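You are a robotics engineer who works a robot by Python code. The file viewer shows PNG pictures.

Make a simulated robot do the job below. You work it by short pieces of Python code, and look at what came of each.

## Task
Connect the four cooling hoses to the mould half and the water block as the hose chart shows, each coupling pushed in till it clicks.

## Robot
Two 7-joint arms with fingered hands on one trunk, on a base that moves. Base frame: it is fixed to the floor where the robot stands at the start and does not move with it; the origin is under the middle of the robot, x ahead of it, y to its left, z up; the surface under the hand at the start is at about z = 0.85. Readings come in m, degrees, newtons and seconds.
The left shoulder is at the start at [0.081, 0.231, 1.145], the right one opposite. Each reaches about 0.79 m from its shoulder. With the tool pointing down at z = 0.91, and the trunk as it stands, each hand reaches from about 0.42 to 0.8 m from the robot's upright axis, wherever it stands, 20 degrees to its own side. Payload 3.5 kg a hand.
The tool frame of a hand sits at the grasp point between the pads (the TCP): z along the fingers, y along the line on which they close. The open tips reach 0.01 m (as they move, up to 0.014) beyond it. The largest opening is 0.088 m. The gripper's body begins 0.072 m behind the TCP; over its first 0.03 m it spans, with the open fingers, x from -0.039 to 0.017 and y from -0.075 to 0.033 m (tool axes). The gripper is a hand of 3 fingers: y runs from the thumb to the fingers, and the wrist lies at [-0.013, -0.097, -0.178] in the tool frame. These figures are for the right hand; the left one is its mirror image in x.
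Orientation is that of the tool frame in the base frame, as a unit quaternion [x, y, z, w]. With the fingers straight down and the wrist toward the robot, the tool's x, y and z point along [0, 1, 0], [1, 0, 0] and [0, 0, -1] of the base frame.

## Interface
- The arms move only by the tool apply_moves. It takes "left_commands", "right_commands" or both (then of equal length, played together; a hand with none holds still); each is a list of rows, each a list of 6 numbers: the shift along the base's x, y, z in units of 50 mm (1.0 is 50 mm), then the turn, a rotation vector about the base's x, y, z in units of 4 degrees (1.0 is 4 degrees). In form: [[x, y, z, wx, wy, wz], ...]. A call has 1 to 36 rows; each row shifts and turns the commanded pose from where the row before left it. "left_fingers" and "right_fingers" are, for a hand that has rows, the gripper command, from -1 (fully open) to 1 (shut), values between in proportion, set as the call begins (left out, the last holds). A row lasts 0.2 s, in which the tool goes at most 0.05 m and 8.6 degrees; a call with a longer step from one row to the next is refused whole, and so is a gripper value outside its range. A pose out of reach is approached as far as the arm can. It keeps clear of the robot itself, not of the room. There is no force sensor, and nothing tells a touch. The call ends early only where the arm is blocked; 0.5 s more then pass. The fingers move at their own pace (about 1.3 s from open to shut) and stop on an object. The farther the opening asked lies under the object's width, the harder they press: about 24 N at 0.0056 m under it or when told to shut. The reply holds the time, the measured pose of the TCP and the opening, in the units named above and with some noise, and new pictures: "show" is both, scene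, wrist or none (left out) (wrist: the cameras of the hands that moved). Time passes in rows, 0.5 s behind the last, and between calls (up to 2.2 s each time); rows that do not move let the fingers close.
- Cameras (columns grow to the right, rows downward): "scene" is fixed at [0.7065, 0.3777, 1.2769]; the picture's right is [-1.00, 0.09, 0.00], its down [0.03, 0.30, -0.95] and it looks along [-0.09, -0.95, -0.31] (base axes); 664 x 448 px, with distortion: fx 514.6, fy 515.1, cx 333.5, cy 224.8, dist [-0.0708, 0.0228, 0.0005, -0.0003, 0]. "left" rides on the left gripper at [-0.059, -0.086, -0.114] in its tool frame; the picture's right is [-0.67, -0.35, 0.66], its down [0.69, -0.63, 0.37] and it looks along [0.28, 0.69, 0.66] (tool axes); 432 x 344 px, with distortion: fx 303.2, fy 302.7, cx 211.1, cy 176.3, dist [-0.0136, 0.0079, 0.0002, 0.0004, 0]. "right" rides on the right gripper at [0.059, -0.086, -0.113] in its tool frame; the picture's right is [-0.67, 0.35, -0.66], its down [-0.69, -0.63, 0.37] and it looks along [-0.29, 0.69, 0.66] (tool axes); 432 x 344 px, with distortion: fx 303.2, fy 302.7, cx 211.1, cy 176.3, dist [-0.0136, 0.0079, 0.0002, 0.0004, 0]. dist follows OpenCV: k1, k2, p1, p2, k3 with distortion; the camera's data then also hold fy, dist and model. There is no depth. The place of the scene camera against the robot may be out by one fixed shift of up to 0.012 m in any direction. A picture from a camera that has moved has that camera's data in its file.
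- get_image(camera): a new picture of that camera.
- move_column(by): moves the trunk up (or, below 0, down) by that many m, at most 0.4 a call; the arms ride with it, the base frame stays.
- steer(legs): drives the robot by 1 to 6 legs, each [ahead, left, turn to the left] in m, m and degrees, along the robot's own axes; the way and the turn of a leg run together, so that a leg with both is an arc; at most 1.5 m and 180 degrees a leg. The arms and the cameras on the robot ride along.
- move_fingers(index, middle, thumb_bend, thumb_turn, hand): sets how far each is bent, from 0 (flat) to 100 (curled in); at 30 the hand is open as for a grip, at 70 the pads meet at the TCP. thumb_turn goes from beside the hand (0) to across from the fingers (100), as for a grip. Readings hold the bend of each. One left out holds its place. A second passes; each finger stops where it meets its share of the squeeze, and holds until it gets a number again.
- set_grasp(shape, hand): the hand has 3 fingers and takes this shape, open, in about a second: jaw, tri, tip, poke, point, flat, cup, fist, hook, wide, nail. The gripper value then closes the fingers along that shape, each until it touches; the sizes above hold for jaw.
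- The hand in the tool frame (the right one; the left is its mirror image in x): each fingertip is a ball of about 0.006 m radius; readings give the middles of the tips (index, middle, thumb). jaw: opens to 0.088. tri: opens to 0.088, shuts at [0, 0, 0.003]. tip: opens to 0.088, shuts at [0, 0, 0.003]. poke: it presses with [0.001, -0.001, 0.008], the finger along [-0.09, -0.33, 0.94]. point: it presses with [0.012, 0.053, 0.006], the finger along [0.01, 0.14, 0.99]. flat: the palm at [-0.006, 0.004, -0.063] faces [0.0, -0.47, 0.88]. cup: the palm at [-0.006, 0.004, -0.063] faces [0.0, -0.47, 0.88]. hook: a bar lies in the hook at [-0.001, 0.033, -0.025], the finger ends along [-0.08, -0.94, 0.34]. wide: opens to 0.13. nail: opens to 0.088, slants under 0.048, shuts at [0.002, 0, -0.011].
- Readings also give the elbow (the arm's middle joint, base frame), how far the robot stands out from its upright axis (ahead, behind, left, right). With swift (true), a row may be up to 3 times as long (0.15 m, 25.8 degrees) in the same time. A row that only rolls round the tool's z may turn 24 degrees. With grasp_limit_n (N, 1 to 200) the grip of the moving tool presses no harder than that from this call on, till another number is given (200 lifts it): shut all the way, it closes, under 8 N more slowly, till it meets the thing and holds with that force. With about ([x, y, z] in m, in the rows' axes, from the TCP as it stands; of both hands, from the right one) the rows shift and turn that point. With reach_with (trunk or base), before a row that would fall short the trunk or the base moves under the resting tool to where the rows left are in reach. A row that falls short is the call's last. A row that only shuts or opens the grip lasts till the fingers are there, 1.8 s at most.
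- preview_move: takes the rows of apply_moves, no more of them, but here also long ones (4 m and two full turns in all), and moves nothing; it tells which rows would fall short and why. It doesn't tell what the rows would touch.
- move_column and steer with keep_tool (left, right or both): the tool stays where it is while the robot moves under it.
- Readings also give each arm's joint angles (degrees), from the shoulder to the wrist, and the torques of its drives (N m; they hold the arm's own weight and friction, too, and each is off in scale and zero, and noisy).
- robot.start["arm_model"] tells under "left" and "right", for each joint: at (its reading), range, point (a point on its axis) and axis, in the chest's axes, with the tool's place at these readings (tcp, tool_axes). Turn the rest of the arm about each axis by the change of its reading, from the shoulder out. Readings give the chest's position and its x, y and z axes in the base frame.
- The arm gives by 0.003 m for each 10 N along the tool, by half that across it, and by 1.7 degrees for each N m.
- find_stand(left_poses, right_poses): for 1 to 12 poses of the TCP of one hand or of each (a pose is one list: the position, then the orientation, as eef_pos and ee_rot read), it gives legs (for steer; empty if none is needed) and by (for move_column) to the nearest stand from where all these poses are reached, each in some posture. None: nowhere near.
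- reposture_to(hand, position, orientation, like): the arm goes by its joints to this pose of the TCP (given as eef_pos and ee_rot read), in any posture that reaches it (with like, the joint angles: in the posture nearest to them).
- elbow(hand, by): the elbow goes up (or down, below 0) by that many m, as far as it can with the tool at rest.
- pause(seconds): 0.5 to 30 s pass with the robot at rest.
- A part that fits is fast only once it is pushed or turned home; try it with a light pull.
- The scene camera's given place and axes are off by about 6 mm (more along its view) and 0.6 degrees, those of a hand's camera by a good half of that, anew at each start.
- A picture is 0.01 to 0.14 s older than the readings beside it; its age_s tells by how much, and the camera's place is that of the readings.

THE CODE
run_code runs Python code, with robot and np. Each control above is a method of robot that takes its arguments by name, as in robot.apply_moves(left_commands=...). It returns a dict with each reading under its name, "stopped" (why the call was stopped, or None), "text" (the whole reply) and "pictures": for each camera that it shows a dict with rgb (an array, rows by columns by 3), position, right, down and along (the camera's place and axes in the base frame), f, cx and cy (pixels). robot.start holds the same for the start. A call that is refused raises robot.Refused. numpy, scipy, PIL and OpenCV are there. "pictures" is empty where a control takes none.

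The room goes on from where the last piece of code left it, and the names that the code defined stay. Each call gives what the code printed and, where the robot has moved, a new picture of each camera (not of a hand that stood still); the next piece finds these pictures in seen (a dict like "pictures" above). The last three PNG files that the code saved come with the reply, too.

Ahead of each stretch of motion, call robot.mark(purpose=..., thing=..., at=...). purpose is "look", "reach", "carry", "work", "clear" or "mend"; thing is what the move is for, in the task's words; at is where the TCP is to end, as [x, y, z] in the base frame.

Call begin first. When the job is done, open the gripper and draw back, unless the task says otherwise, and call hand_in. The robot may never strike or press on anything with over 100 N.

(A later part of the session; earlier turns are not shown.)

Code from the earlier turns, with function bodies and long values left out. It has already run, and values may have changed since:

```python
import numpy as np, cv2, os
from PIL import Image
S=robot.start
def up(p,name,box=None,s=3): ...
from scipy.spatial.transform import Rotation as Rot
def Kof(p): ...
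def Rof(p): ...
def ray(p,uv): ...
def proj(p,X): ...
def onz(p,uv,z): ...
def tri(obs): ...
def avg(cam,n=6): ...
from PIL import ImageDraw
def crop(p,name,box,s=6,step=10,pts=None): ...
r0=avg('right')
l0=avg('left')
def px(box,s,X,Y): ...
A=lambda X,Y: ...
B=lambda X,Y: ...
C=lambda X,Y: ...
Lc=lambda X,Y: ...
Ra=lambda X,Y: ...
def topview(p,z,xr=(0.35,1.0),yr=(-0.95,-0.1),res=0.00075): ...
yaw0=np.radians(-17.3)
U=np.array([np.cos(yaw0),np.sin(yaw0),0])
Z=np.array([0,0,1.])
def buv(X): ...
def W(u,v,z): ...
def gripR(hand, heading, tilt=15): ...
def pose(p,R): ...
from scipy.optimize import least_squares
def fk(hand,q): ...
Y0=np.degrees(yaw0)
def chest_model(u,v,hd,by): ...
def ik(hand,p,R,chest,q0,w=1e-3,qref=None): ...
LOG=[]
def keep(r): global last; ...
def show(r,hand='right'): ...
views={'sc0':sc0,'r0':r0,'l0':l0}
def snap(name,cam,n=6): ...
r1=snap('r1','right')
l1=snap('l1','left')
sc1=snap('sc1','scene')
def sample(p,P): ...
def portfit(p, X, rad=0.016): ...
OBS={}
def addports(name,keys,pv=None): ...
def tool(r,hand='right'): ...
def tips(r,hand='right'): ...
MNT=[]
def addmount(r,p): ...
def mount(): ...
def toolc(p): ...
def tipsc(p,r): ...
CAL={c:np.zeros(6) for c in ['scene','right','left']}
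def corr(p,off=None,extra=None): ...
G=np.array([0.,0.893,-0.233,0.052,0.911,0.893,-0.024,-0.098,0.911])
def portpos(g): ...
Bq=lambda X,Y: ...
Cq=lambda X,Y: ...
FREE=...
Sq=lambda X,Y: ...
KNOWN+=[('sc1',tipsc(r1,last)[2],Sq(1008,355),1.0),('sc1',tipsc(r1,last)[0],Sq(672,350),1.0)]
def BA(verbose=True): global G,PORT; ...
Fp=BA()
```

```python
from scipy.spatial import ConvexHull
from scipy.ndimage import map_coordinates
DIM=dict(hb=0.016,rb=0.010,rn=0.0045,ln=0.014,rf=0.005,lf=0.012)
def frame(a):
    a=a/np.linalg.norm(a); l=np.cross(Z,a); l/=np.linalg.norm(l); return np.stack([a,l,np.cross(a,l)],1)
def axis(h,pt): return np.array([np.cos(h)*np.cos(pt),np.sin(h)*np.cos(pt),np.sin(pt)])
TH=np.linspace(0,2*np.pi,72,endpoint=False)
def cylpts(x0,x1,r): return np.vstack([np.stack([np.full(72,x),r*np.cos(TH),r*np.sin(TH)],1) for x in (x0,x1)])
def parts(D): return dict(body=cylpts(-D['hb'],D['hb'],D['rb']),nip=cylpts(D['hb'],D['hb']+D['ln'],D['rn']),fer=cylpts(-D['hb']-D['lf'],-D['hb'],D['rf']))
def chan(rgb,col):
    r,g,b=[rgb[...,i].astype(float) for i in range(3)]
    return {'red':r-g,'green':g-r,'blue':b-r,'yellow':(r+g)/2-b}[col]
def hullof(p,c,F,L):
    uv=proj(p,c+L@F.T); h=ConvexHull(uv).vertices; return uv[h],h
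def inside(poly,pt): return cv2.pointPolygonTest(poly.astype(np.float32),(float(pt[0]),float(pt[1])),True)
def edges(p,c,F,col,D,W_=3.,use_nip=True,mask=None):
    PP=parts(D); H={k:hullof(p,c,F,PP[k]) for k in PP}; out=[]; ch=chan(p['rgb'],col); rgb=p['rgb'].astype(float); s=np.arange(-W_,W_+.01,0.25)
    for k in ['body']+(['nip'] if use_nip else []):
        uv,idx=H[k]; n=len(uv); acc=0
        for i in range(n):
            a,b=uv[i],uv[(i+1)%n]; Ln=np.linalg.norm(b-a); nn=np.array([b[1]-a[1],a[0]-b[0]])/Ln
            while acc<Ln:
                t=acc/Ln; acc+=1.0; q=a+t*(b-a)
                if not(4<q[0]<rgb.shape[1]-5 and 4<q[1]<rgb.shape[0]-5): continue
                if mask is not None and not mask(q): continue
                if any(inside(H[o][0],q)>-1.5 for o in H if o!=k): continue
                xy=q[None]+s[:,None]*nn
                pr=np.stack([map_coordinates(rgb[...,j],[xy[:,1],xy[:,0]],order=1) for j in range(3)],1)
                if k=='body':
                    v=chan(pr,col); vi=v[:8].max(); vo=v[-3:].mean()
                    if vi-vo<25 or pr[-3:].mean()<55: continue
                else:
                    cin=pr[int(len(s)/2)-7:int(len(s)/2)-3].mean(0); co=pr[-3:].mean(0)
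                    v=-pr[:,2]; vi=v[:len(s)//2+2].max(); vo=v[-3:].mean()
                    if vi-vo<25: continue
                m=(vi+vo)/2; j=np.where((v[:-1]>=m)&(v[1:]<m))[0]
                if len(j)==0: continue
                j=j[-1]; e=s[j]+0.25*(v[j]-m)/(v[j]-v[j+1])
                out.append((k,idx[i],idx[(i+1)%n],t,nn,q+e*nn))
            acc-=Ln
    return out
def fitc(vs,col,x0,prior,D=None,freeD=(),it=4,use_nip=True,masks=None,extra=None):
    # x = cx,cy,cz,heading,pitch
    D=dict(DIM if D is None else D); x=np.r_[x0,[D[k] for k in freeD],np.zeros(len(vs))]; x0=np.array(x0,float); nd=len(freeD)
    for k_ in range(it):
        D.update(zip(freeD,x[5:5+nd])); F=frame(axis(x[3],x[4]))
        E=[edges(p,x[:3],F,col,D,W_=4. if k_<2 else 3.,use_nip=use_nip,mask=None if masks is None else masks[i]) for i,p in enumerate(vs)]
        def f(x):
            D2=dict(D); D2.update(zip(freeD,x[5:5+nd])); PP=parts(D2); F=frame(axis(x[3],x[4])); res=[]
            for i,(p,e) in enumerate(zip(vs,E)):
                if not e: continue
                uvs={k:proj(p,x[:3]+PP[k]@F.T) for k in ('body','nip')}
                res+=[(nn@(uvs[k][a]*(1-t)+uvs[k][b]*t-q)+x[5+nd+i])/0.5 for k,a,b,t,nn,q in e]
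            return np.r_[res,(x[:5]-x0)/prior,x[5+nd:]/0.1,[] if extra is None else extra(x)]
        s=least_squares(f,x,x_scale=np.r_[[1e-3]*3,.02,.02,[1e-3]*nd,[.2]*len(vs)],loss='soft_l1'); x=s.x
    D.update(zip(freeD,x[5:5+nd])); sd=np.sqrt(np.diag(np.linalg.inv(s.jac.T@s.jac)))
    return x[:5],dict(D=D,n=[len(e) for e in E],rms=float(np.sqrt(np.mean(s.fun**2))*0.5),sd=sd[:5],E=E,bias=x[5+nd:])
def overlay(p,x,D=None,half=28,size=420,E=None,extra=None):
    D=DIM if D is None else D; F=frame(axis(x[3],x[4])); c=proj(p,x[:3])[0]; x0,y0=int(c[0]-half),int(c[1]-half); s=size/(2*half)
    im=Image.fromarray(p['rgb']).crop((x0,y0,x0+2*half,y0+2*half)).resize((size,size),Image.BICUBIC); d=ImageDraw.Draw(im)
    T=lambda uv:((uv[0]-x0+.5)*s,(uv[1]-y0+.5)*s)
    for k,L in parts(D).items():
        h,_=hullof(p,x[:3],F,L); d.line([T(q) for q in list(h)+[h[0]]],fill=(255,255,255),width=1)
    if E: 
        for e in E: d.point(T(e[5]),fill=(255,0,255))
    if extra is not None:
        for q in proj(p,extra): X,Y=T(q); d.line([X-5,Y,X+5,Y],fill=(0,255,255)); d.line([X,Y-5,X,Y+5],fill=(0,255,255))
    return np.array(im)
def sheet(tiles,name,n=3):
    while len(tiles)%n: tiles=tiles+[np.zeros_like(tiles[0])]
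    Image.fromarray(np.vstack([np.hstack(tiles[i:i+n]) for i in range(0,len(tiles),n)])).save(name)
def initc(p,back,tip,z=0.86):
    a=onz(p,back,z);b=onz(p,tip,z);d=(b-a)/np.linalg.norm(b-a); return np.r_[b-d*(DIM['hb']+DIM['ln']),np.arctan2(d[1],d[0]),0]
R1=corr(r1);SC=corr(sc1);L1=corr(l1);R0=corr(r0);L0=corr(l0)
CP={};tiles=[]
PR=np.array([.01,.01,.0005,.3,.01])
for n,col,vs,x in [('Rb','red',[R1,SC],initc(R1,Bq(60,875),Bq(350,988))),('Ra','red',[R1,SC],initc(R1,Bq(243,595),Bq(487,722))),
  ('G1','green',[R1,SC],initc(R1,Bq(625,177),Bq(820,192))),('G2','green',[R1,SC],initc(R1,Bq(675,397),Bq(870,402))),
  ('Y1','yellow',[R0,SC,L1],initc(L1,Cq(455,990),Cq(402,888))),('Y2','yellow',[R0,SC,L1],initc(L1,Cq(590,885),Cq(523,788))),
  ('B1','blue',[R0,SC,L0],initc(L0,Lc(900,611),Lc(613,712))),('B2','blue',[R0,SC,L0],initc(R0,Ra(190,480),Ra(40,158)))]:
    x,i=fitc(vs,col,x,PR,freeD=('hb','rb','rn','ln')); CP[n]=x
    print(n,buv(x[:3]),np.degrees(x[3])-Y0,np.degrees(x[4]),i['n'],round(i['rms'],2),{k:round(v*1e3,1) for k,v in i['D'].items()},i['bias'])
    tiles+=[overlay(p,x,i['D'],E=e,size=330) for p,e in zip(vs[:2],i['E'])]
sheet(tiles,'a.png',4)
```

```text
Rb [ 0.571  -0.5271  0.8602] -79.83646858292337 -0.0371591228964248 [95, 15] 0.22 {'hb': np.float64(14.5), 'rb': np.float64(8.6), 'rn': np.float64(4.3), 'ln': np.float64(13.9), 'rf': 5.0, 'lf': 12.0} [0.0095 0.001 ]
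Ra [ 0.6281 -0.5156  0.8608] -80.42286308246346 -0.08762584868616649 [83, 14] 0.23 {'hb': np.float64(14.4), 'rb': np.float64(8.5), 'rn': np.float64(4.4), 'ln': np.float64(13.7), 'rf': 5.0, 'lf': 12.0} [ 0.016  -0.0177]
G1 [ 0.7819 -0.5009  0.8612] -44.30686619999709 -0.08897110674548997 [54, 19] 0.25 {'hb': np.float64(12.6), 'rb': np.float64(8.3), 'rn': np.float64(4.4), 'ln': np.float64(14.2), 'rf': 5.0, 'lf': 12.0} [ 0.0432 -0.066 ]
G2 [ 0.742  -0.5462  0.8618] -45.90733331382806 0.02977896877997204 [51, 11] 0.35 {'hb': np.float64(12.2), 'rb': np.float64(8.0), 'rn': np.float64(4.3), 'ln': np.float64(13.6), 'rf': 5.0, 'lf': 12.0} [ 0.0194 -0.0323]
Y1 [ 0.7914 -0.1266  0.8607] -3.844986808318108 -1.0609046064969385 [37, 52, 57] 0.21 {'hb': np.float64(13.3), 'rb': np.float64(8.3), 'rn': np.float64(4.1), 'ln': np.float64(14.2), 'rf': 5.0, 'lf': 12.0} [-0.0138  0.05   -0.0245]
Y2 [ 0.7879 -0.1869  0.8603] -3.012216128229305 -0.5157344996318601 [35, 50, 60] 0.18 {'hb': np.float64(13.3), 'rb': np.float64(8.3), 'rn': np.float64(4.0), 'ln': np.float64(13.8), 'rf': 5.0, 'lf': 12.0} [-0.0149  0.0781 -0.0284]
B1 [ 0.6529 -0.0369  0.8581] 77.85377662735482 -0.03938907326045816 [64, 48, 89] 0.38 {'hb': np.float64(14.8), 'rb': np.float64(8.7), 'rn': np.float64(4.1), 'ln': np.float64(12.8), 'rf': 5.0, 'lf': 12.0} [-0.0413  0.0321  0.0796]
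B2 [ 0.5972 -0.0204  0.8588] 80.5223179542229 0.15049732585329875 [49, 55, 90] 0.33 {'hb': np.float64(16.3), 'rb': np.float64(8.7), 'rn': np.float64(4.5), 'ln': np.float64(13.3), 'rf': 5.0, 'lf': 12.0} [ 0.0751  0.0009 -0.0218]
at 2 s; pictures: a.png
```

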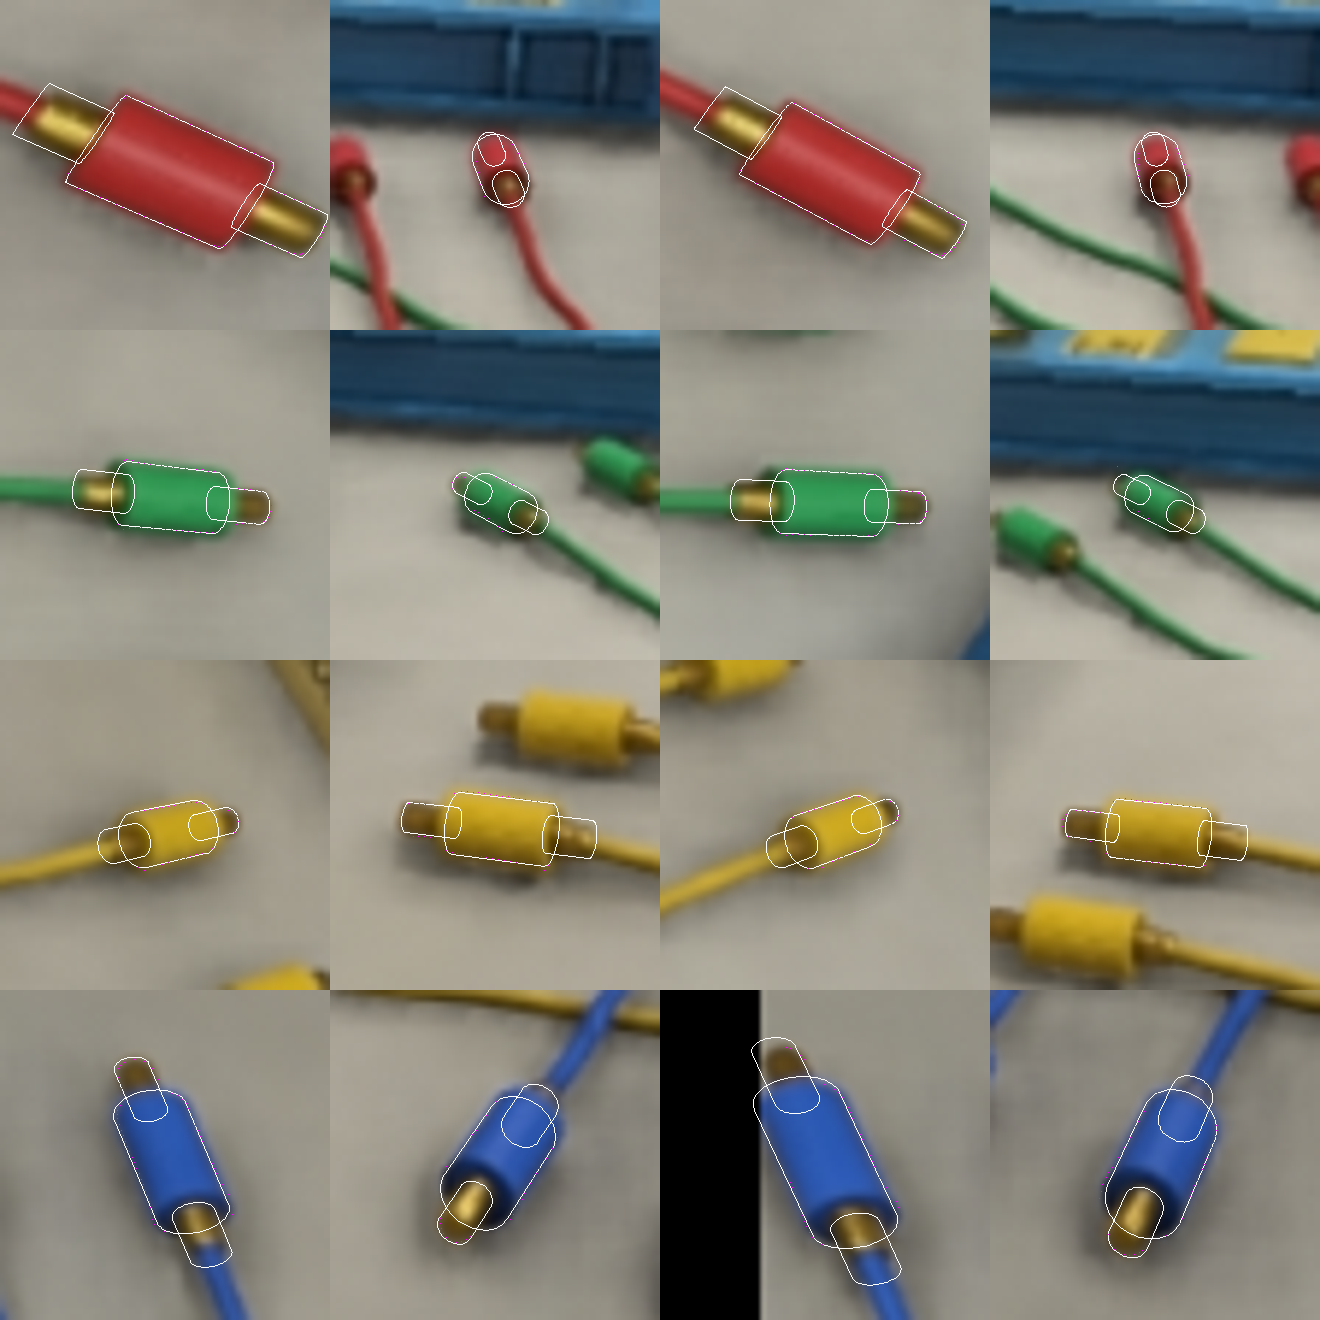

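```python
DIM=dict(hb=0.015,rb=0.009,rn=0.0042,ln=0.013,rf=0.0045,lf=0.010)
from scipy.spatial.transform import Slerp
from scipy.interpolate import CubicSpline, PchipInterpolator
CMD={'right':toolc(r1),'left':tool(last,'left')}
def path(start,wps,vmax=0.036,wmax=7.0,n=None,minrows=2):
    # smooth path through waypoints (p,R); returns poses per row
    P=np.array([start[0]]+[w[0] for w in wps]); Rs=Rot.from_matrix([start[1]]+[w[1] for w in wps])
    seg=np.maximum(np.linalg.norm(np.diff(P,axis=0),axis=1)/vmax,np.degrees((Rs[1:]*Rs[:-1].inv()).magnitude())/wmax)+1e-6
    s=np.r_[0,np.cumsum(seg)]; f=PchipInterpolator(s,P) if len(P)>2 else (lambda t:P[0]+np.outer(t/s[-1],P[1]-P[0])); sl=Slerp(s,Rs)
    N=n or max(minrows,int(np.ceil(s[-1]+1.2)))
    while True:
        w=np.ones(N); 
        if N>=4: w[0]=w[-1]=0.4
        if N>=8: w[0]=w[-1]=0.3; w[1]=w[-2]=0.75
        t=np.clip(np.cumsum(w)/w.sum()*s[-1],0,s[-1]); Pp=np.vstack([P[:1],f(t)]); Rp=sl(np.r_[0,t])
        if np.linalg.norm(np.diff(Pp,axis=0),axis=1).max()<0.048 and np.degrees((Rp[1:]*Rp[:-1].inv()).magnitude()).max()<8.4: break
        N+=1
    return np.c_[np.diff(Pp,axis=0)/0.05,np.degrees((Rp[1:]*Rp[:-1].inv()).as_rotvec())/4].tolist()
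def after(start,rows):
    p,R=start
    for r_ in rows: p=p+np.array(r_[:3])*0.05; R=Rot.from_rotvec(np.radians(np.array(r_[3:])*4)).as_matrix()@R
    return p,R
TILT=20; CO=0.0065
def grasp_pose(x,z=0.865,tilt=None):
    a=axis(x[3],0); p=x[:3]-CO*a; p=np.array([p[0],p[1],z]); return p,gripR('right',np.degrees(x[3]),TILT if tilt is None else tilt)
gw=lambda w:float(1-2*w/0.088)
gp,gR=grasp_pose(CP['Rb'])
Ldown=Rot.from_euler('z',Y0-40,degrees=True).as_matrix()@np.array([[0,1,0],[1,0,0],[0,0,-1.]]).T
rl=path(CMD['left'],[(W(0.56,0.03,1.14),Rot.from_euler('z',20,degrees=True).as_matrix()@Ldown),(W(0.46,0.25,1.12),Ldown)],vmax=0.044)
rr=path(CMD['right'],[(gp+[0,0,0.05],gR)],n=len(rl))
print(len(rl),robot.preview_move(right_commands=rr,left_commands=rl)['text'])
rr2=path(after(CMD['right'],rr),[(gp,gR)])
ins=(PORT[1]-0.02*U,gripR('right',Y0,TILT))
rr3=path((gp,gR),[(gp+[0,0,0.08],gR),(PORT[1]-0.07*U+[0,0,0.02],ins[1]),ins])
print(len(rr+rr2),len(rr3),robot.preview_move(right_commands=rr[:0]+path(CMD['right'],[(gp,gR)])+rr3)['text'])
```

```text
13 every row is in reach
left fingertips at the last pose, as now bent (base frame): [[0.534, 0.061, 1.12], [0.546, 0.068, 1.119], [0.485, 0.147, 1.121]]
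right fingertips at the last pose, as now bent (base frame): [[0.437, -0.665, 0.914], [0.437, -0.679, 0.918], [0.339, -0.657, 0.917]]
16 17 every row is in reach
right fingertips at the last pose, as now bent (base frame): [[0.771, -0.432, 0.915], [0.784, -0.435, 0.919], [0.746, -0.528, 0.918]]
at 2 s; pictures: scene
```

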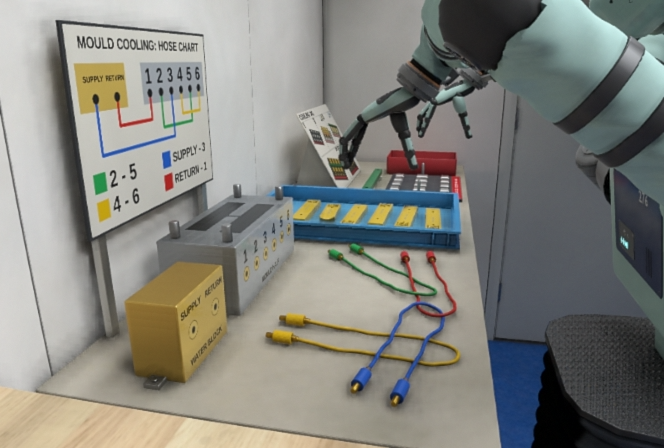

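```python
NV=[2]
def go(rows=None,grip=None,left=None,cams=True,**kw):
    global cur,sc,CMD
    a={}
    if rows is not None: a['right_commands']=rows
    if left is not None: a['left_commands']=left
    if grip is not None: a['right_fingers']=grip
    r=keep(robot.apply_moves(**a,**kw))
    if rows is not None: CMD['right']=after(CMD['right'],rows)
    if left is not None: CMD['left']=after(CMD['left'],left)
    if cams: look()
    return r
def look():
    global cur,sc
    n=NV[0]; NV[0]+=1; cur=snap('r%d'%n,'right',4); sc=snap('sc%d'%n,'scene',4); cur['name']='r%d'%n; sc['name']='sc%d'%n; cur['r']=LOG[-1]; addmount(last,cur)
    t,R=toolc(cur); e=t-CMD['right'][0]; er=np.degrees(Rot.from_matrix(R@CMD['right'][1].T).as_rotvec())
    print(cur['name'],'t',last['time_s'],'stopped',last['stopped'],'uvz',buv(t),'err mm',np.round(buv(e)*1e3,1),'deg',np.round(buv(er),2),'w',last['right_width'])
    print('  tips',last['right_fingertips'],'q',last['right_joint angles'],'tau',last['right_joint torques'])
robot.mark(purpose='reach',thing='red hose coupling',at=list(map(float,gp)))
r=go(rr,grip=gw(0.036),left=rl)
print(r['text'])
```

```text
r2 t 5.3 stopped None uvz [ 0.5693 -0.5172  0.9163] err mm [-0.6  3.5  1.3] deg [-0.29 -0.44 -0.  ] w 0.0364
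  tips [[0.0052, 0.0243, 0.0033], [-0.0084, 0.0237, 0.0034], [0.0003, -0.0253, 0.0018]] q [34.2, 115.5, -44.2, 144.2, 55.2, -58.6, 78.0] tau [4.49, 7.85, 4.44, -0.44, -0.3, -0.05, 0.0]
time_s: 5.3
left_eef_pos: [0.5145, 0.1043, 1.1206]
left_ee_rot: [0.96, 0.281, -0.003, 0.003]
left_width: 0.0879
left_shape: jaw
left_bend: [30.0, 30.0, 30.0, 97.0]
left_fingertips: [[-0.0049, 0.0487, 0.0018], [0.009, 0.0504, 0.0026], [0.0002, -0.0499, 0.0013]]
left_joint angles: [117.1, 144.3, -79.2, 129.6, 160.4, -94.7, 4.7]
left_joint torques: [-0.36, -2.83, 3.85, -3.01, 0.23, 0.17, -0.06]
left_elbow: [0.2376, 0.3077, 1.1773]
right_eef_pos: [0.3884, -0.6626, 0.9162]
right_ee_rot: [0.738, 0.651, -0.131, 0.119]
right_width: 0.0364
right_shape: jaw
right_bend: [54.0, 54.0, 53.0, 100.0]
right_fingertips: [[0.0052, 0.0243, 0.0033], [-0.0084, 0.0237, 0.0034], [0.0003, -0.0253, 0.0018]]
right_joint angles: [34.2, 115.5, -44.2, 144.2, 55.2, -58.6, 78.0]
right_joint torques: [4.49, 7.85, 4.44, -0.44, -0.3, -0.05, 0.0]
right_elbow: [0.0698, -0.7046, 1.2343]
left joints allow a turn about the tool's z of: [10.0, -50.0]
right joints allow a turn about the tool's z of: [0.0, -20.0]
trunk travel left (down, up): [-0.2, 0.255]
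robot x, y, heading: [0.1417, -0.1819, -18.3]
stands out: [0.44, 0.261, 0.565, 0.595]
chest position: [0.1615, -0.1894, 1.1226]
chest axes: [[0.9372, -0.3032, -0.1724], [0.3078, 0.9515, -0.0001], [0.164, -0.053, 0.985]]
at 5 s; pictures: scene, right, left
```

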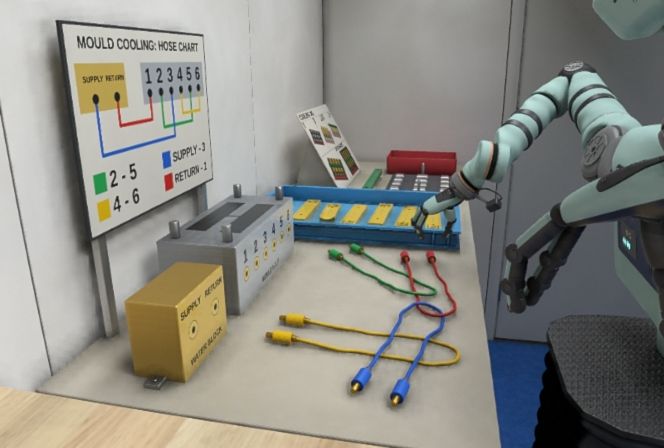

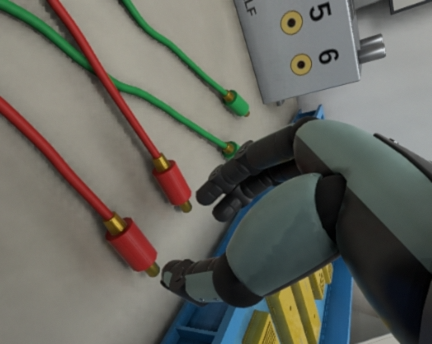

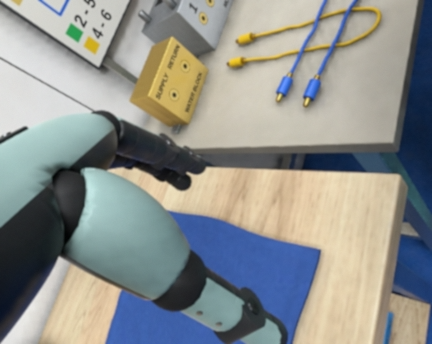

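```python
def addports(name,keys,out='p.png'):
    tiles=[]; p=corr(views[name])
    for k in keys:
        uv,c,im=portfit(p,PORT[k]); OBS[(name,k)]=uv; print(name,k,uv,np.round(c*1e3,2)); tiles.append(cv2.resize(np.clip(im,0,255).astype(np.uint8),None,fx=2,fy=2))
    if out: Image.fromarray(np.hstack(tiles)).save(out)
addports('r2',[5,6],None)
Fp=BA()
def edges(p,c,F,col,D,W_=3.,use_nip=True,mask=None):
    PP=parts(D); H={k:hullof(p,c,F,PP[k]) for k in PP}; out=[]; rgb=p['rgb'].astype(float); s=np.arange(-W_-1,W_+1.01,0.25)
    for k in ['body']+(['nip'] if use_nip else []):
        uv,idx=H[k]; n=len(uv); acc=0
        for i in range(n):
            a,b=uv[i],uv[(i+1)%n]; Ln=np.linalg.norm(b-a); nn=np.array([b[1]-a[1],a[0]-b[0]])/Ln
            while acc<Ln:
                t=acc/Ln; acc+=1.0; q=a+t*(b-a)
                if not(5<q[0]<rgb.shape[1]-6 and 5<q[1]<rgb.shape[0]-6): continue
                if mask is not None and not mask(q): continue
                if any(inside(H[o][0],q)>-1.5 for o in H if o!=k): continue
                xy=q[None]+s[:,None]*nn
                pr=np.stack([map_coordinates(rgb[...,j],[xy[:,1],xy[:,0]],order=1) for j in range(3)],1)
                # the channel that the part lacks: low inside, high on the grey ground
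                v=pr[:,{'red':1,'green':0,'blue':0,'yellow':2}[col] if k=='body' else 2]
                g=np.r_[0,0,v[4:]-v[:-4],0,0]; g[abs(s)>W_]=0; j=np.argmax(g)
                if g[j]<12: continue
                ji=max(j-7,0); jo=min(j+7,len(s)-1)
                if k=='body' and chan(pr[ji],col)-chan(pr[jo],col)<10: continue
                if k=='nip' and chan(pr[ji],'yellow')-chan(pr[jo],'yellow')<5: continue
                w=np.clip(g-0.6*g[j],0,None)*(abs(s-s[j])<1.3); e=(w*s).sum()/w.sum()
                out.append((k,idx[i],idx[(i+1)%n],t,nn,q+e*nn))
            acc-=Ln
    return out
R2=corr(cur);R1=corr(r1);SC=corr(sc1);tiles=[]
for n,col in [('Rb','red'),('Ra','red'),('G1','green')]:
    vs=[R2,R1,SC]; x,i=fitc(vs,col,CP[n],np.array([.01,.01,.003,.3,.03]),freeD=('hb','rb','rn','ln')); CP[n]=x
    print(n,buv(x[:3]),np.degrees(x[3])-Y0,np.degrees(x[4]),i['n'],round(i['rms'],2),{k:round(float(v)*1e3,1) for k,v in i['D'].items()},i['bias'])
    tiles+=[overlay(p,x,i['D'],E=e,half=h) for p,e,h in zip(vs,i['E'],[45,30,20])]
sheet(tiles,'a.png',3)
crop(cur,'b.png',(140,160,280,320),7,pts=proj(R2,tipsc(cur,last)))
crop(sc,'c.png',(400,185,480,270),10,pts=proj(corr(sc),tipsc(cur,last)))
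```

```text
r2 5 [290.9574  22.4336] [-0.7  0.7]
r2 6 [300.6126  64.2841] [-0.5   0.68]
scene [2.1661 0.1604 7.2078] [0.2418 0.0304 0.6299] sd [3.  2.2 3.4]
right [ 0.9074  0.5563 -2.1523] [0.1068 0.1914 0.35  ] sd [0.9 0.9 1.4]
left [-1.1545  0.5368  3.8796] [-0.1738 -0.1177 -0.0463] sd [1.8 1.7 1.3]
G [-0.0053  0.8896 -0.2351  0.052   0.9173  0.8896 -0.0279 -0.1019  0.9173] yaw -0.3024248018727876 sd mm [2.65 1.84 1.36 0.13 1.06 1.87 1.73 1.58 1.2 ]
rms ports 0.049936637000283966 max 0.13043464491033774 free 0.3475067021911993 known [-0.1561  0.7655  0.0476 -0.2088 -1.0701 -0.5014 -0.2521  0.6257]
Rb [ 0.571  -0.5271  0.8609] -79.59138708657862 0.0015917211590205352 [120, 100, 19] 0.27 {'hb': 14.8, 'rb': 9.1, 'rn': 4.2, 'ln': 13.1, 'rf': 4.5, 'lf': 10.0} [-0.0036  0.0597 -0.0118]
Ra [ 0.6277 -0.5155  0.862 ] -79.19880127262934 -2.691041870759228 [96, 87, 18] 0.31 {'hb': 14.6, 'rb': 9.1, 'rn': 4.2, 'ln': 13.4, 'rf': 4.5, 'lf': 10.0} [-0.0205  0.0835 -0.029 ]
G1 [ 0.7827 -0.5009  0.8599] -44.04028863445804 1.698816968655394 [50, 58, 28] 0.5 {'hb': 14.0, 'rb': 9.5, 'rn': 4.5, 'ln': 13.4, 'rf': 4.5, 'lf': 10.0} [-0.0009 -0.0593  0.1541]
at 5 s; pictures: a.png, b.png, c.png
```

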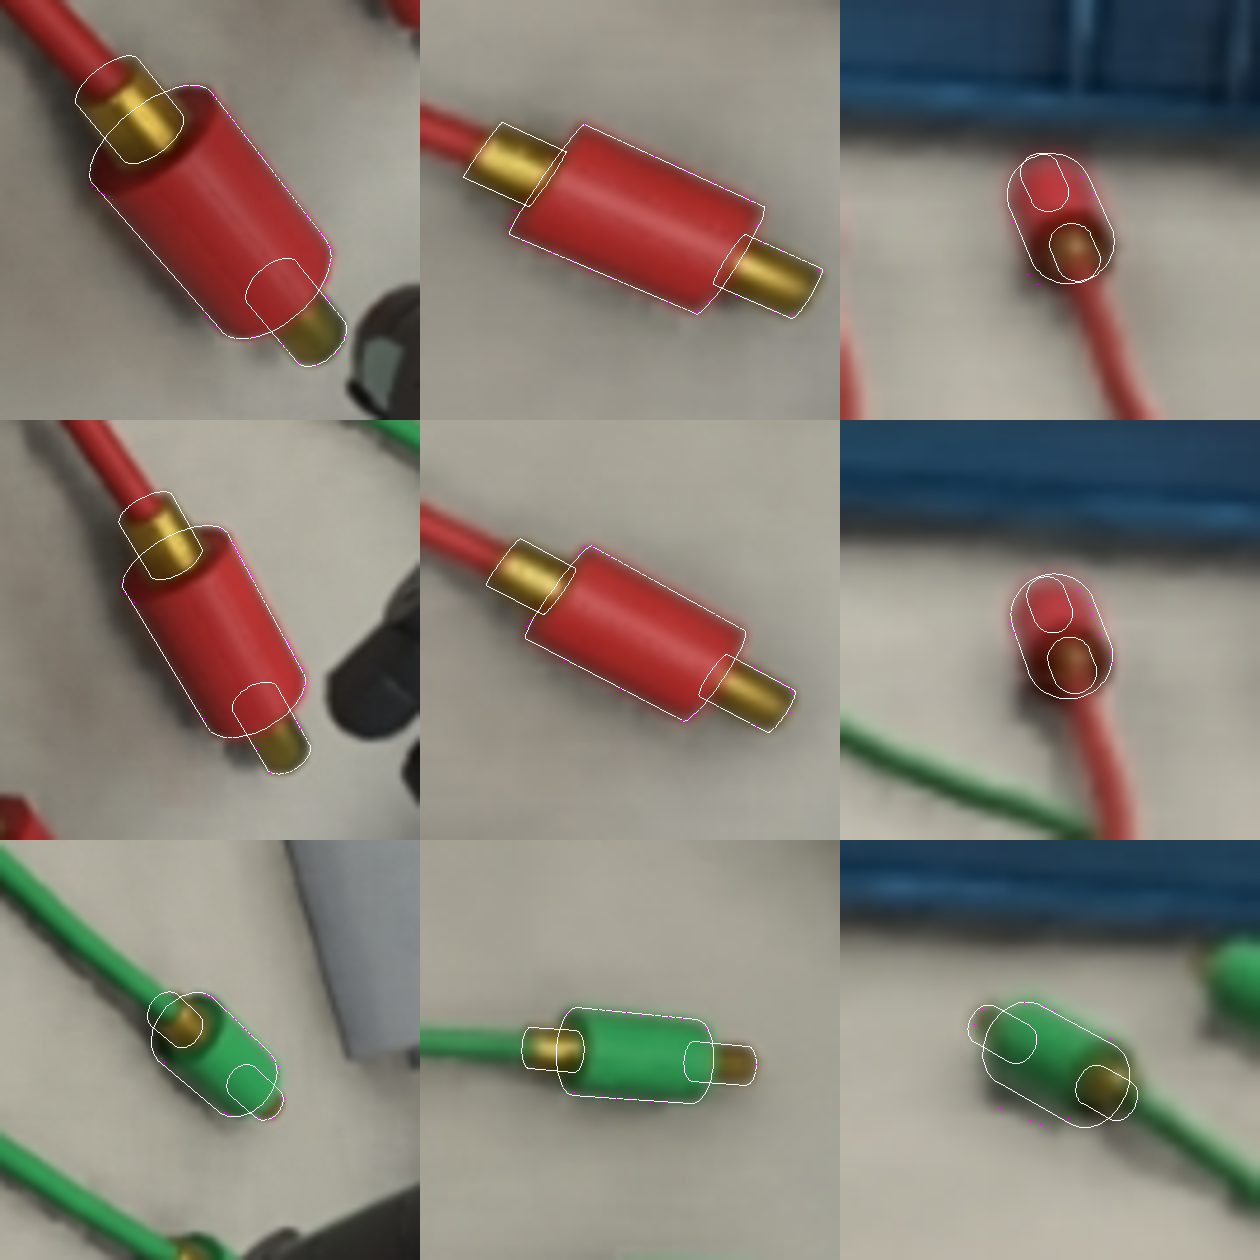

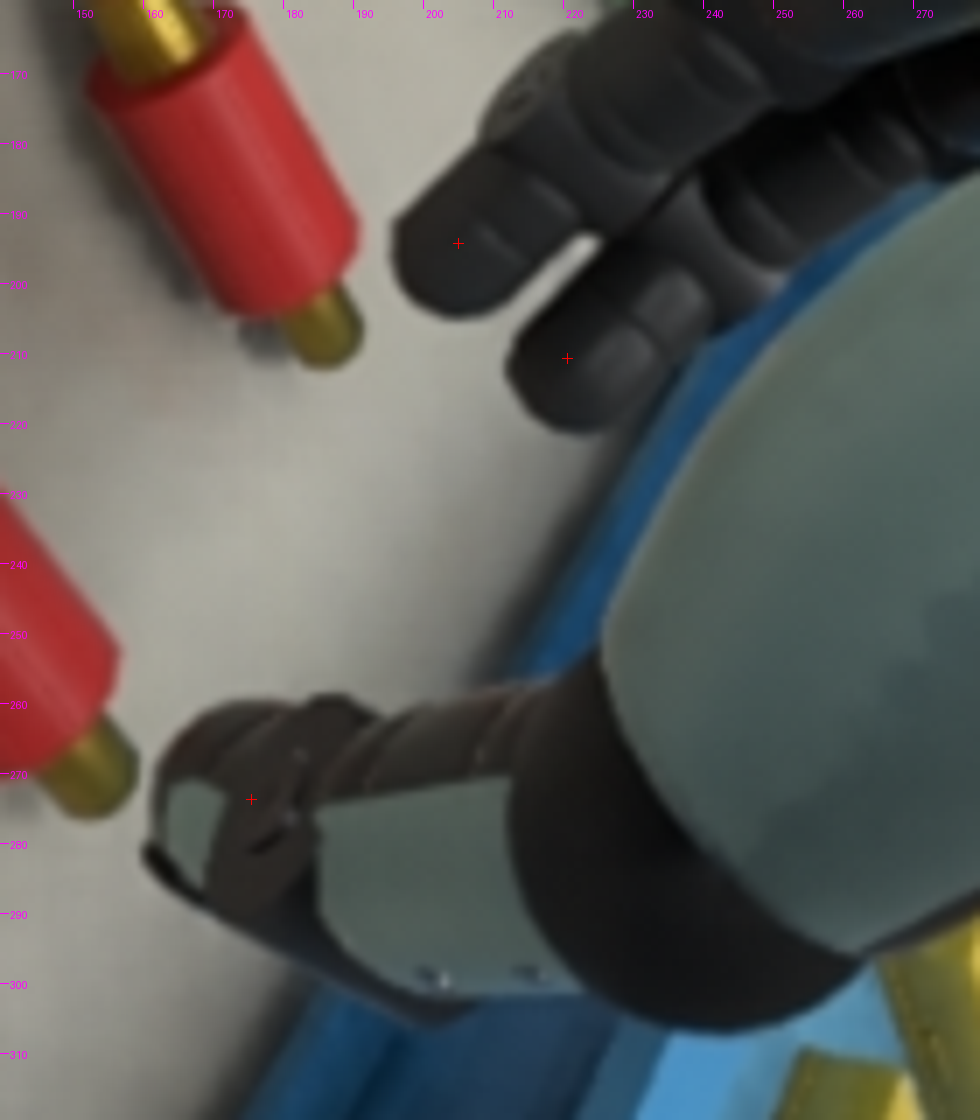

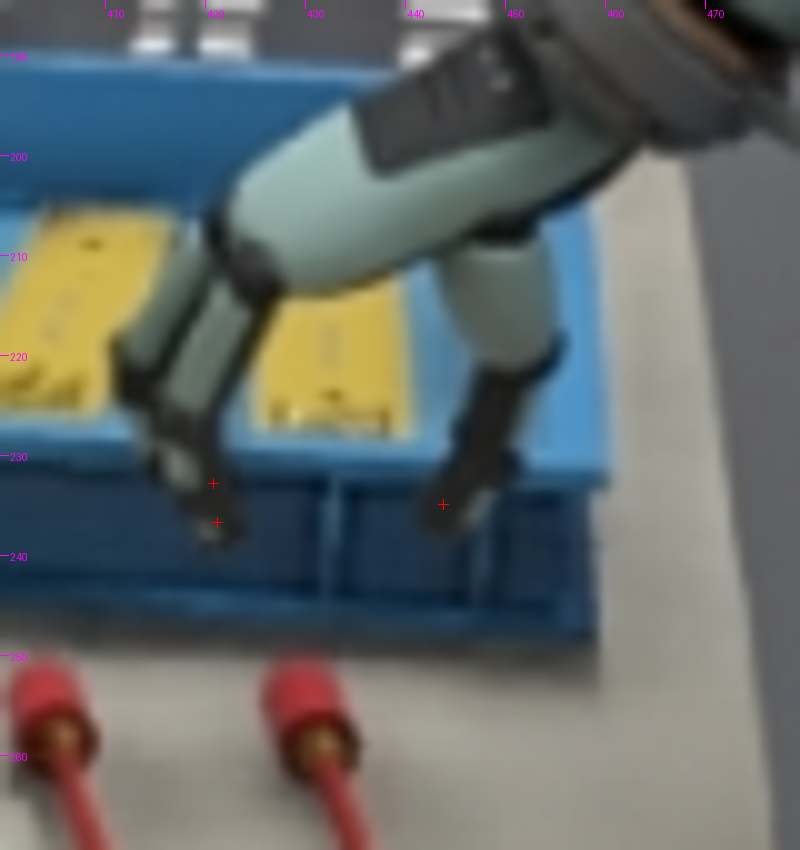

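```python
print(robot.preview_move(right_commands=[[0]*6])['text'])
print(tipsc(cur,last)); print(np.array(last['right_fingertips'])@CMD['right'][1].T+CMD['right'][0])
print(np.array(LOG[0]['right_fingertips'])@gR.T+gp+[0,0,0.05])
print(mount()[0],[m[0] for m in MNT])
```

```text
every row is in reach
right fingertips at the last pose, as now bent (base frame): [[0.413, -0.662, 0.913], [0.411, -0.675, 0.918], [0.363, -0.661, 0.916]]
[[ 0.4143 -0.6624  0.9116]
 [ 0.4121 -0.675   0.9162]
 [ 0.3646 -0.6603  0.9143]]
[[ 0.4138 -0.6659  0.9101]
 [ 0.4116 -0.6786  0.9147]
 [ 0.3641 -0.6638  0.9132]]
[[ 0.4381 -0.6693  0.9104]
 [ 0.4377 -0.6827  0.9149]
 [ 0.3397 -0.6611  0.9143]]
[ 0.0591 -0.0859 -0.1137] [array([ 0.0584, -0.0864, -0.115 ]), array([ 0.0605, -0.0865, -0.114 ]), array([ 0.0588, -0.0846, -0.1136])]
at 5 s; pictures: scene
```

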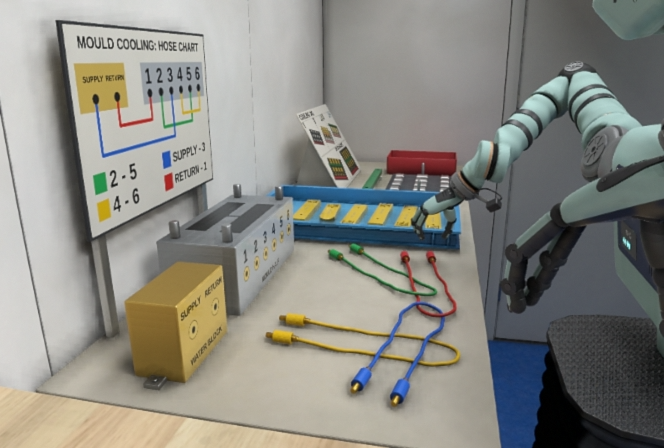

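```python
CO=0.005; ZG=0.863
def sync(): CMD['right']=toolc(cur)
sync(); gp,gR=grasp_pose(CP['Rb'],ZG)
rows=path(CMD['right'],[(gp,gR)],vmax=0.02)
print(len(rows),robot.preview_move(right_commands=rows)['text'])
r=go(rows)
def intool(x,p=None):
    t,R=toolc(cur if p is None else p); return R.T@(x[:3]-t),R.T@axis(x[3],x[4])
x,i=fitc([corr(cur)],'red',CP['Rb'],np.array([.002,.002,.0005,.02,.01]),use_nip=False)
print(buv(x[:3]),i['n'],i['rms'],intool(x))
sheet([overlay(corr(cur),x,E=i['E'][0],half=70,size=600,extra=tipsc(cur,last)),overlay(corr(sc),x,half=30,size=600,extra=tipsc(cur,last))],'a.png',2)
```

```text
4 every row is in reach
right fingertips at the last pose, as now bent (base frame): [[0.412, -0.667, 0.86], [0.41, -0.68, 0.865], [0.363, -0.666, 0.863]]
r3 t 7.2 stopped None uvz [ 0.5694 -0.5237  0.866 ] err mm [-0.6 -1.5  3. ] deg [ 0.14  0.17 -0.19] w 0.0364
  tips [[0.0052, 0.0243, 0.0033], [-0.0084, 0.0237, 0.0034], [0.0003, -0.0253, 0.0018]] q [29.1, 107.7, -47.9, 140.7, 44.4, -59.9, 81.1] tau [3.88, 9.15, 4.32, -0.11, -0.36, -0.06, -0.01]
[ 0.5722 -0.5291  0.861 ] [59] 0.5659534948688962 (array([-0.0037,  0.0017,  0.0067]), array([-0.9377,  0.0065,  0.3473]))
at 7 s; pictures: scene, right, a.png
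```

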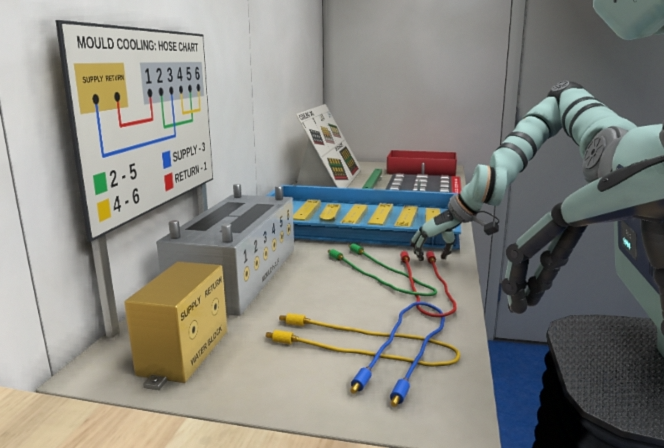

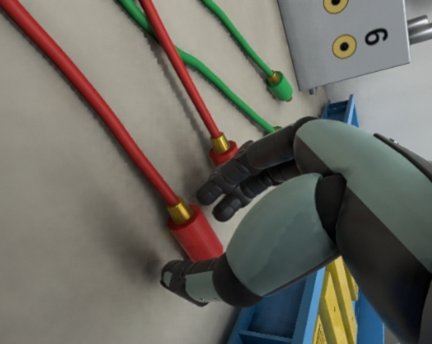

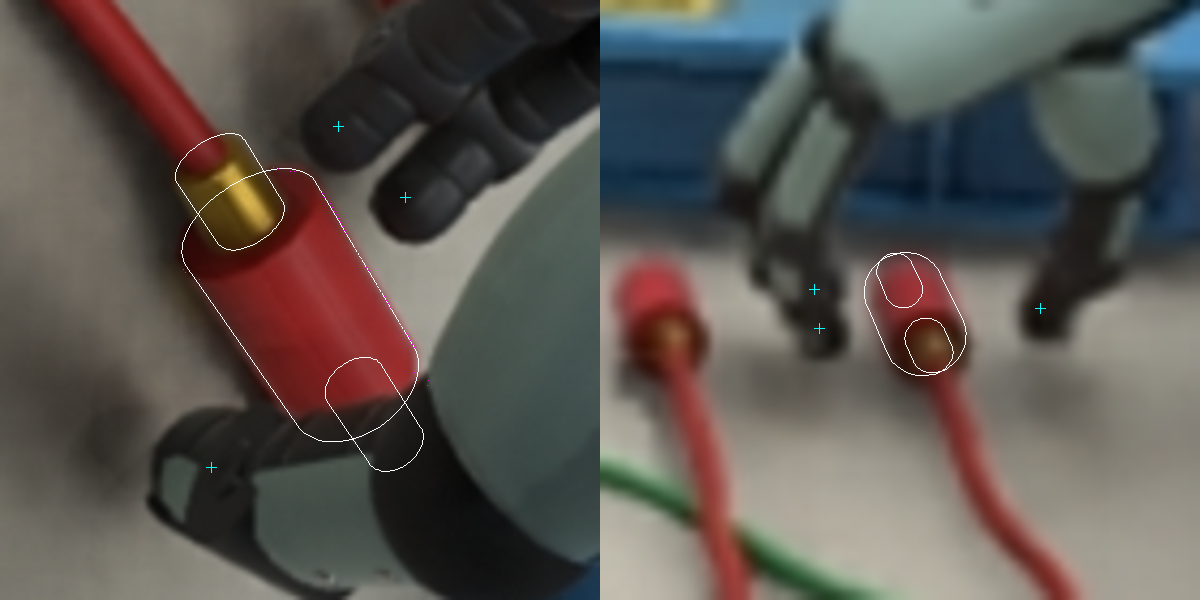

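```python
sync()
d=W(0.0007,0.0003,-0.0027)
go([list(d/0.05)+[0,0,0]],cams=False)
r=go([[0]*6],grip=1.0)
print(r['right_bend'])
crop(cur,'a.png',(140,170,260,300),7,pts=proj(corr(cur),tipsc(cur,last)))
print(buv(tipsc(cur,last)[0]),buv(tipsc(cur,last)[1]),buv(tipsc(cur,last)[2]))
```

```text
r4 t 9.4 stopped None uvz [ 0.5689 -0.5225  0.863 ] err mm [-1.3  1.  -0.4] deg [0.08 0.04 0.04] w 0.016
  tips [[0.0049, 0.011, 0.0027], [-0.0093, 0.011, 0.0026], [-0.0002, -0.0163, 0.0016]] q [29.0, 107.1, -48.1, 140.3, 44.0, -60.1, 81.0] tau [4.0, 8.36, 4.23, 0.01, -0.36, -0.08, 0.06]
[66.0, 65.0, 61.0, 100.0]
[ 0.579  -0.5169  0.8587] [ 0.5814 -0.53    0.8636] [ 0.553  -0.5261  0.8616]
at 9 s; pictures: scene, right, a.png
```

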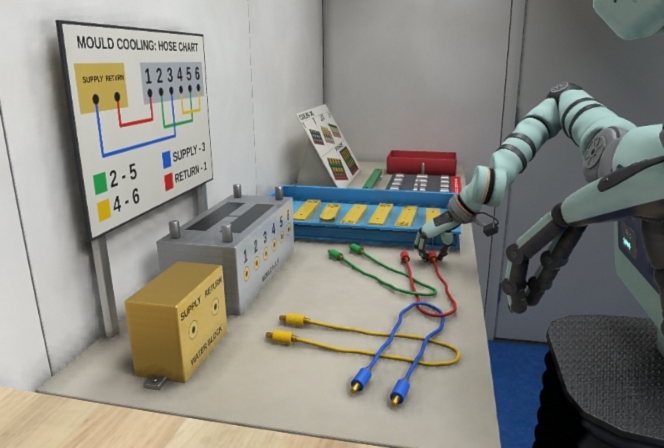

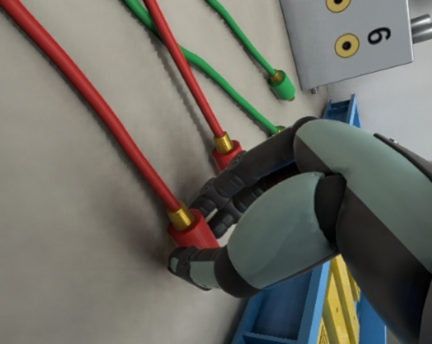

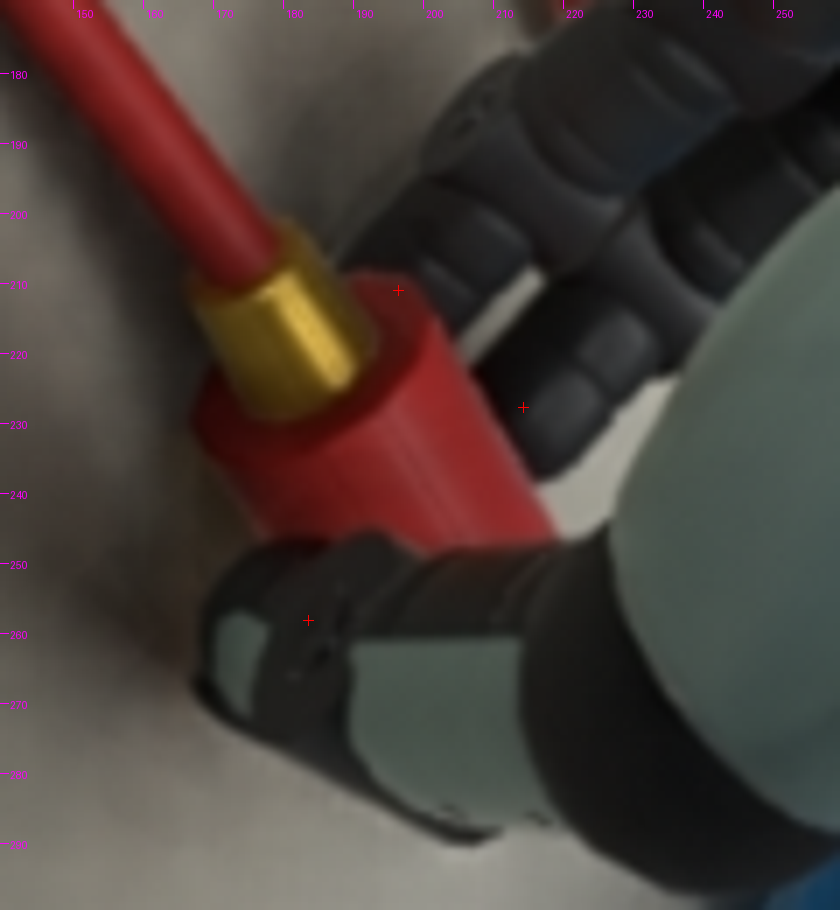

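```python
def facedirs():
    y=yaw0+G[0]; return np.array([np.cos(y),np.sin(y),0]),np.array([-np.sin(y),np.cos(y),0]),np.degrees(y)
def tipL(): return DIM['hb']+DIM['ln']
def target(k,gap,ct,at,dv=0,dz=0):
    # tool pose that puts the nipple tip 'gap' before port k, on its axis; ct, at: coupling centre and axis in the tool frame
    n,v,yd=facedirs(); R0_=gripR('right',yd,TILT); a0=R0_@at; w=np.cross(a0,n); R=Rot.from_rotvec(w/max(np.linalg.norm(w),1e-9)*np.arcsin(np.linalg.norm(w))).as_matrix()@R0_
    c=PORT[k]-n*(gap+tipL())+dv*v+dz*Z; return c-R@ct,R
t_=np.radians(TILT); AT0=np.array([-np.cos(t_),0,np.sin(t_)]); CT0=AT0*0.005+np.array([0,-0.0027,0])+0.002*np.array([np.sin(t_),0,np.cos(t_)])
sync(); p_,R_=CMD['right']; tp,tR=target(1,0.025,CT0,AT0)
mid=Slerp([0,1],Rot.from_matrix([R_,tR]))
rows=path(CMD['right'],[(p_+[0,0,0.045],R_),(0.55*p_+0.45*tp+[0,0,0.07],mid(0.5).as_matrix()),(tp-0.04*U+[0,0,0.015],tR),(tp,tR)],vmax=0.034)
print(len(rows),robot.preview_move(right_commands=rows)['text'])
robot.mark(purpose='carry',thing='red hose coupling to port 1',at=list(map(float,tp)))
r=go(rows)
```

```text
16 every row is in reach
right fingertips at the last pose, as now bent (base frame): [[0.726, -0.457, 0.914], [0.738, -0.461, 0.919], [0.722, -0.485, 0.916]]
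r5 t 13.6 stopped None uvz [ 0.8337 -0.2335  0.9184] err mm [ 1.8 -1.4 -0.9] deg [-0.12 -0.25  0.27] w 0.0098
  tips [[0.0078, 0.0111, 0.003], [-0.0082, 0.0114, 0.0031], [-0.0011, -0.0146, 0.0017]] q [73.3, 38.1, -43.4, 68.5, 108.2, -76.6, -41.7] tau [15.54, 5.24, 5.51, 2.13, 0.26, 0.33, 0.04]
at 14 s; pictures: scene, right
```

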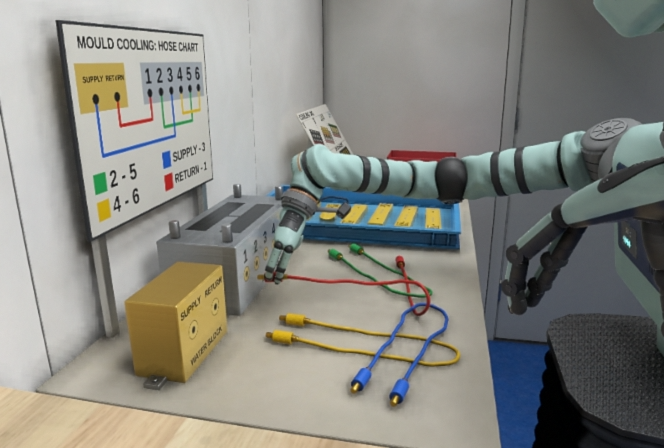

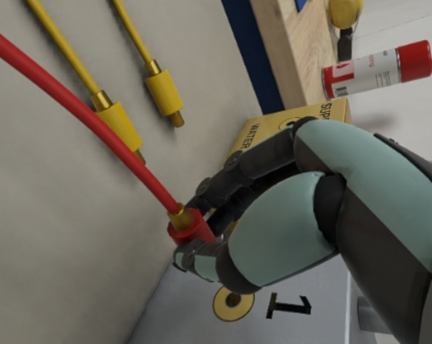

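```python
addports('r5',[1],None)
Fp=BA()
t,R=toolc(cur); x0=np.r_[t+R@CT0,np.arctan2((R@AT0)[1],(R@AT0)[0]),np.arcsin((R@AT0)[2])]
sheet([overlay(corr(cur),x0,half=70,size=660,extra=tipsc(cur,last)),overlay(corr(sc),x0,half=26,size=660,extra=tipsc(cur,last))],'a.png',2)
crop(sc,'b.png',(235,250,305,300),16)
crop(cur,'c.png',(140,170,270,330),7)
```

```text
r5 1 [231.0857 301.67  ] [-3.65 -1.85]
scene [ 1.1651  0.7455 11.1107] [0.2383 0.1001 0.5026] sd [2.5 2.2 3. ]
right [ 1.608  -0.433   0.1877] [-0.2003  0.1216  0.3317] sd [0.8 0.8 0.9]
left [ 0.7367 -0.7891  5.4181] [-0.1704  0.0233 -0.0228] sd [1.6 1.5 1.1]
G [-0.0056  0.8896 -0.2377  0.0519  0.9157  0.8897 -0.0309 -0.1047  0.9154] yaw -0.3233051740227248 sd mm [2.13 1.01 1.08 0.12 0.88 1.12 1.44 1.31 0.99]
rms ports 0.07640927775836631 max 0.2679276592479596 free 0.3872920293384727 known [-0.6887  0.6348 -0.3478 -0.2484 -0.5782 -0.8139  0.0838  0.2059]
at 14 s; pictures: a.png, b.png, c.png
```

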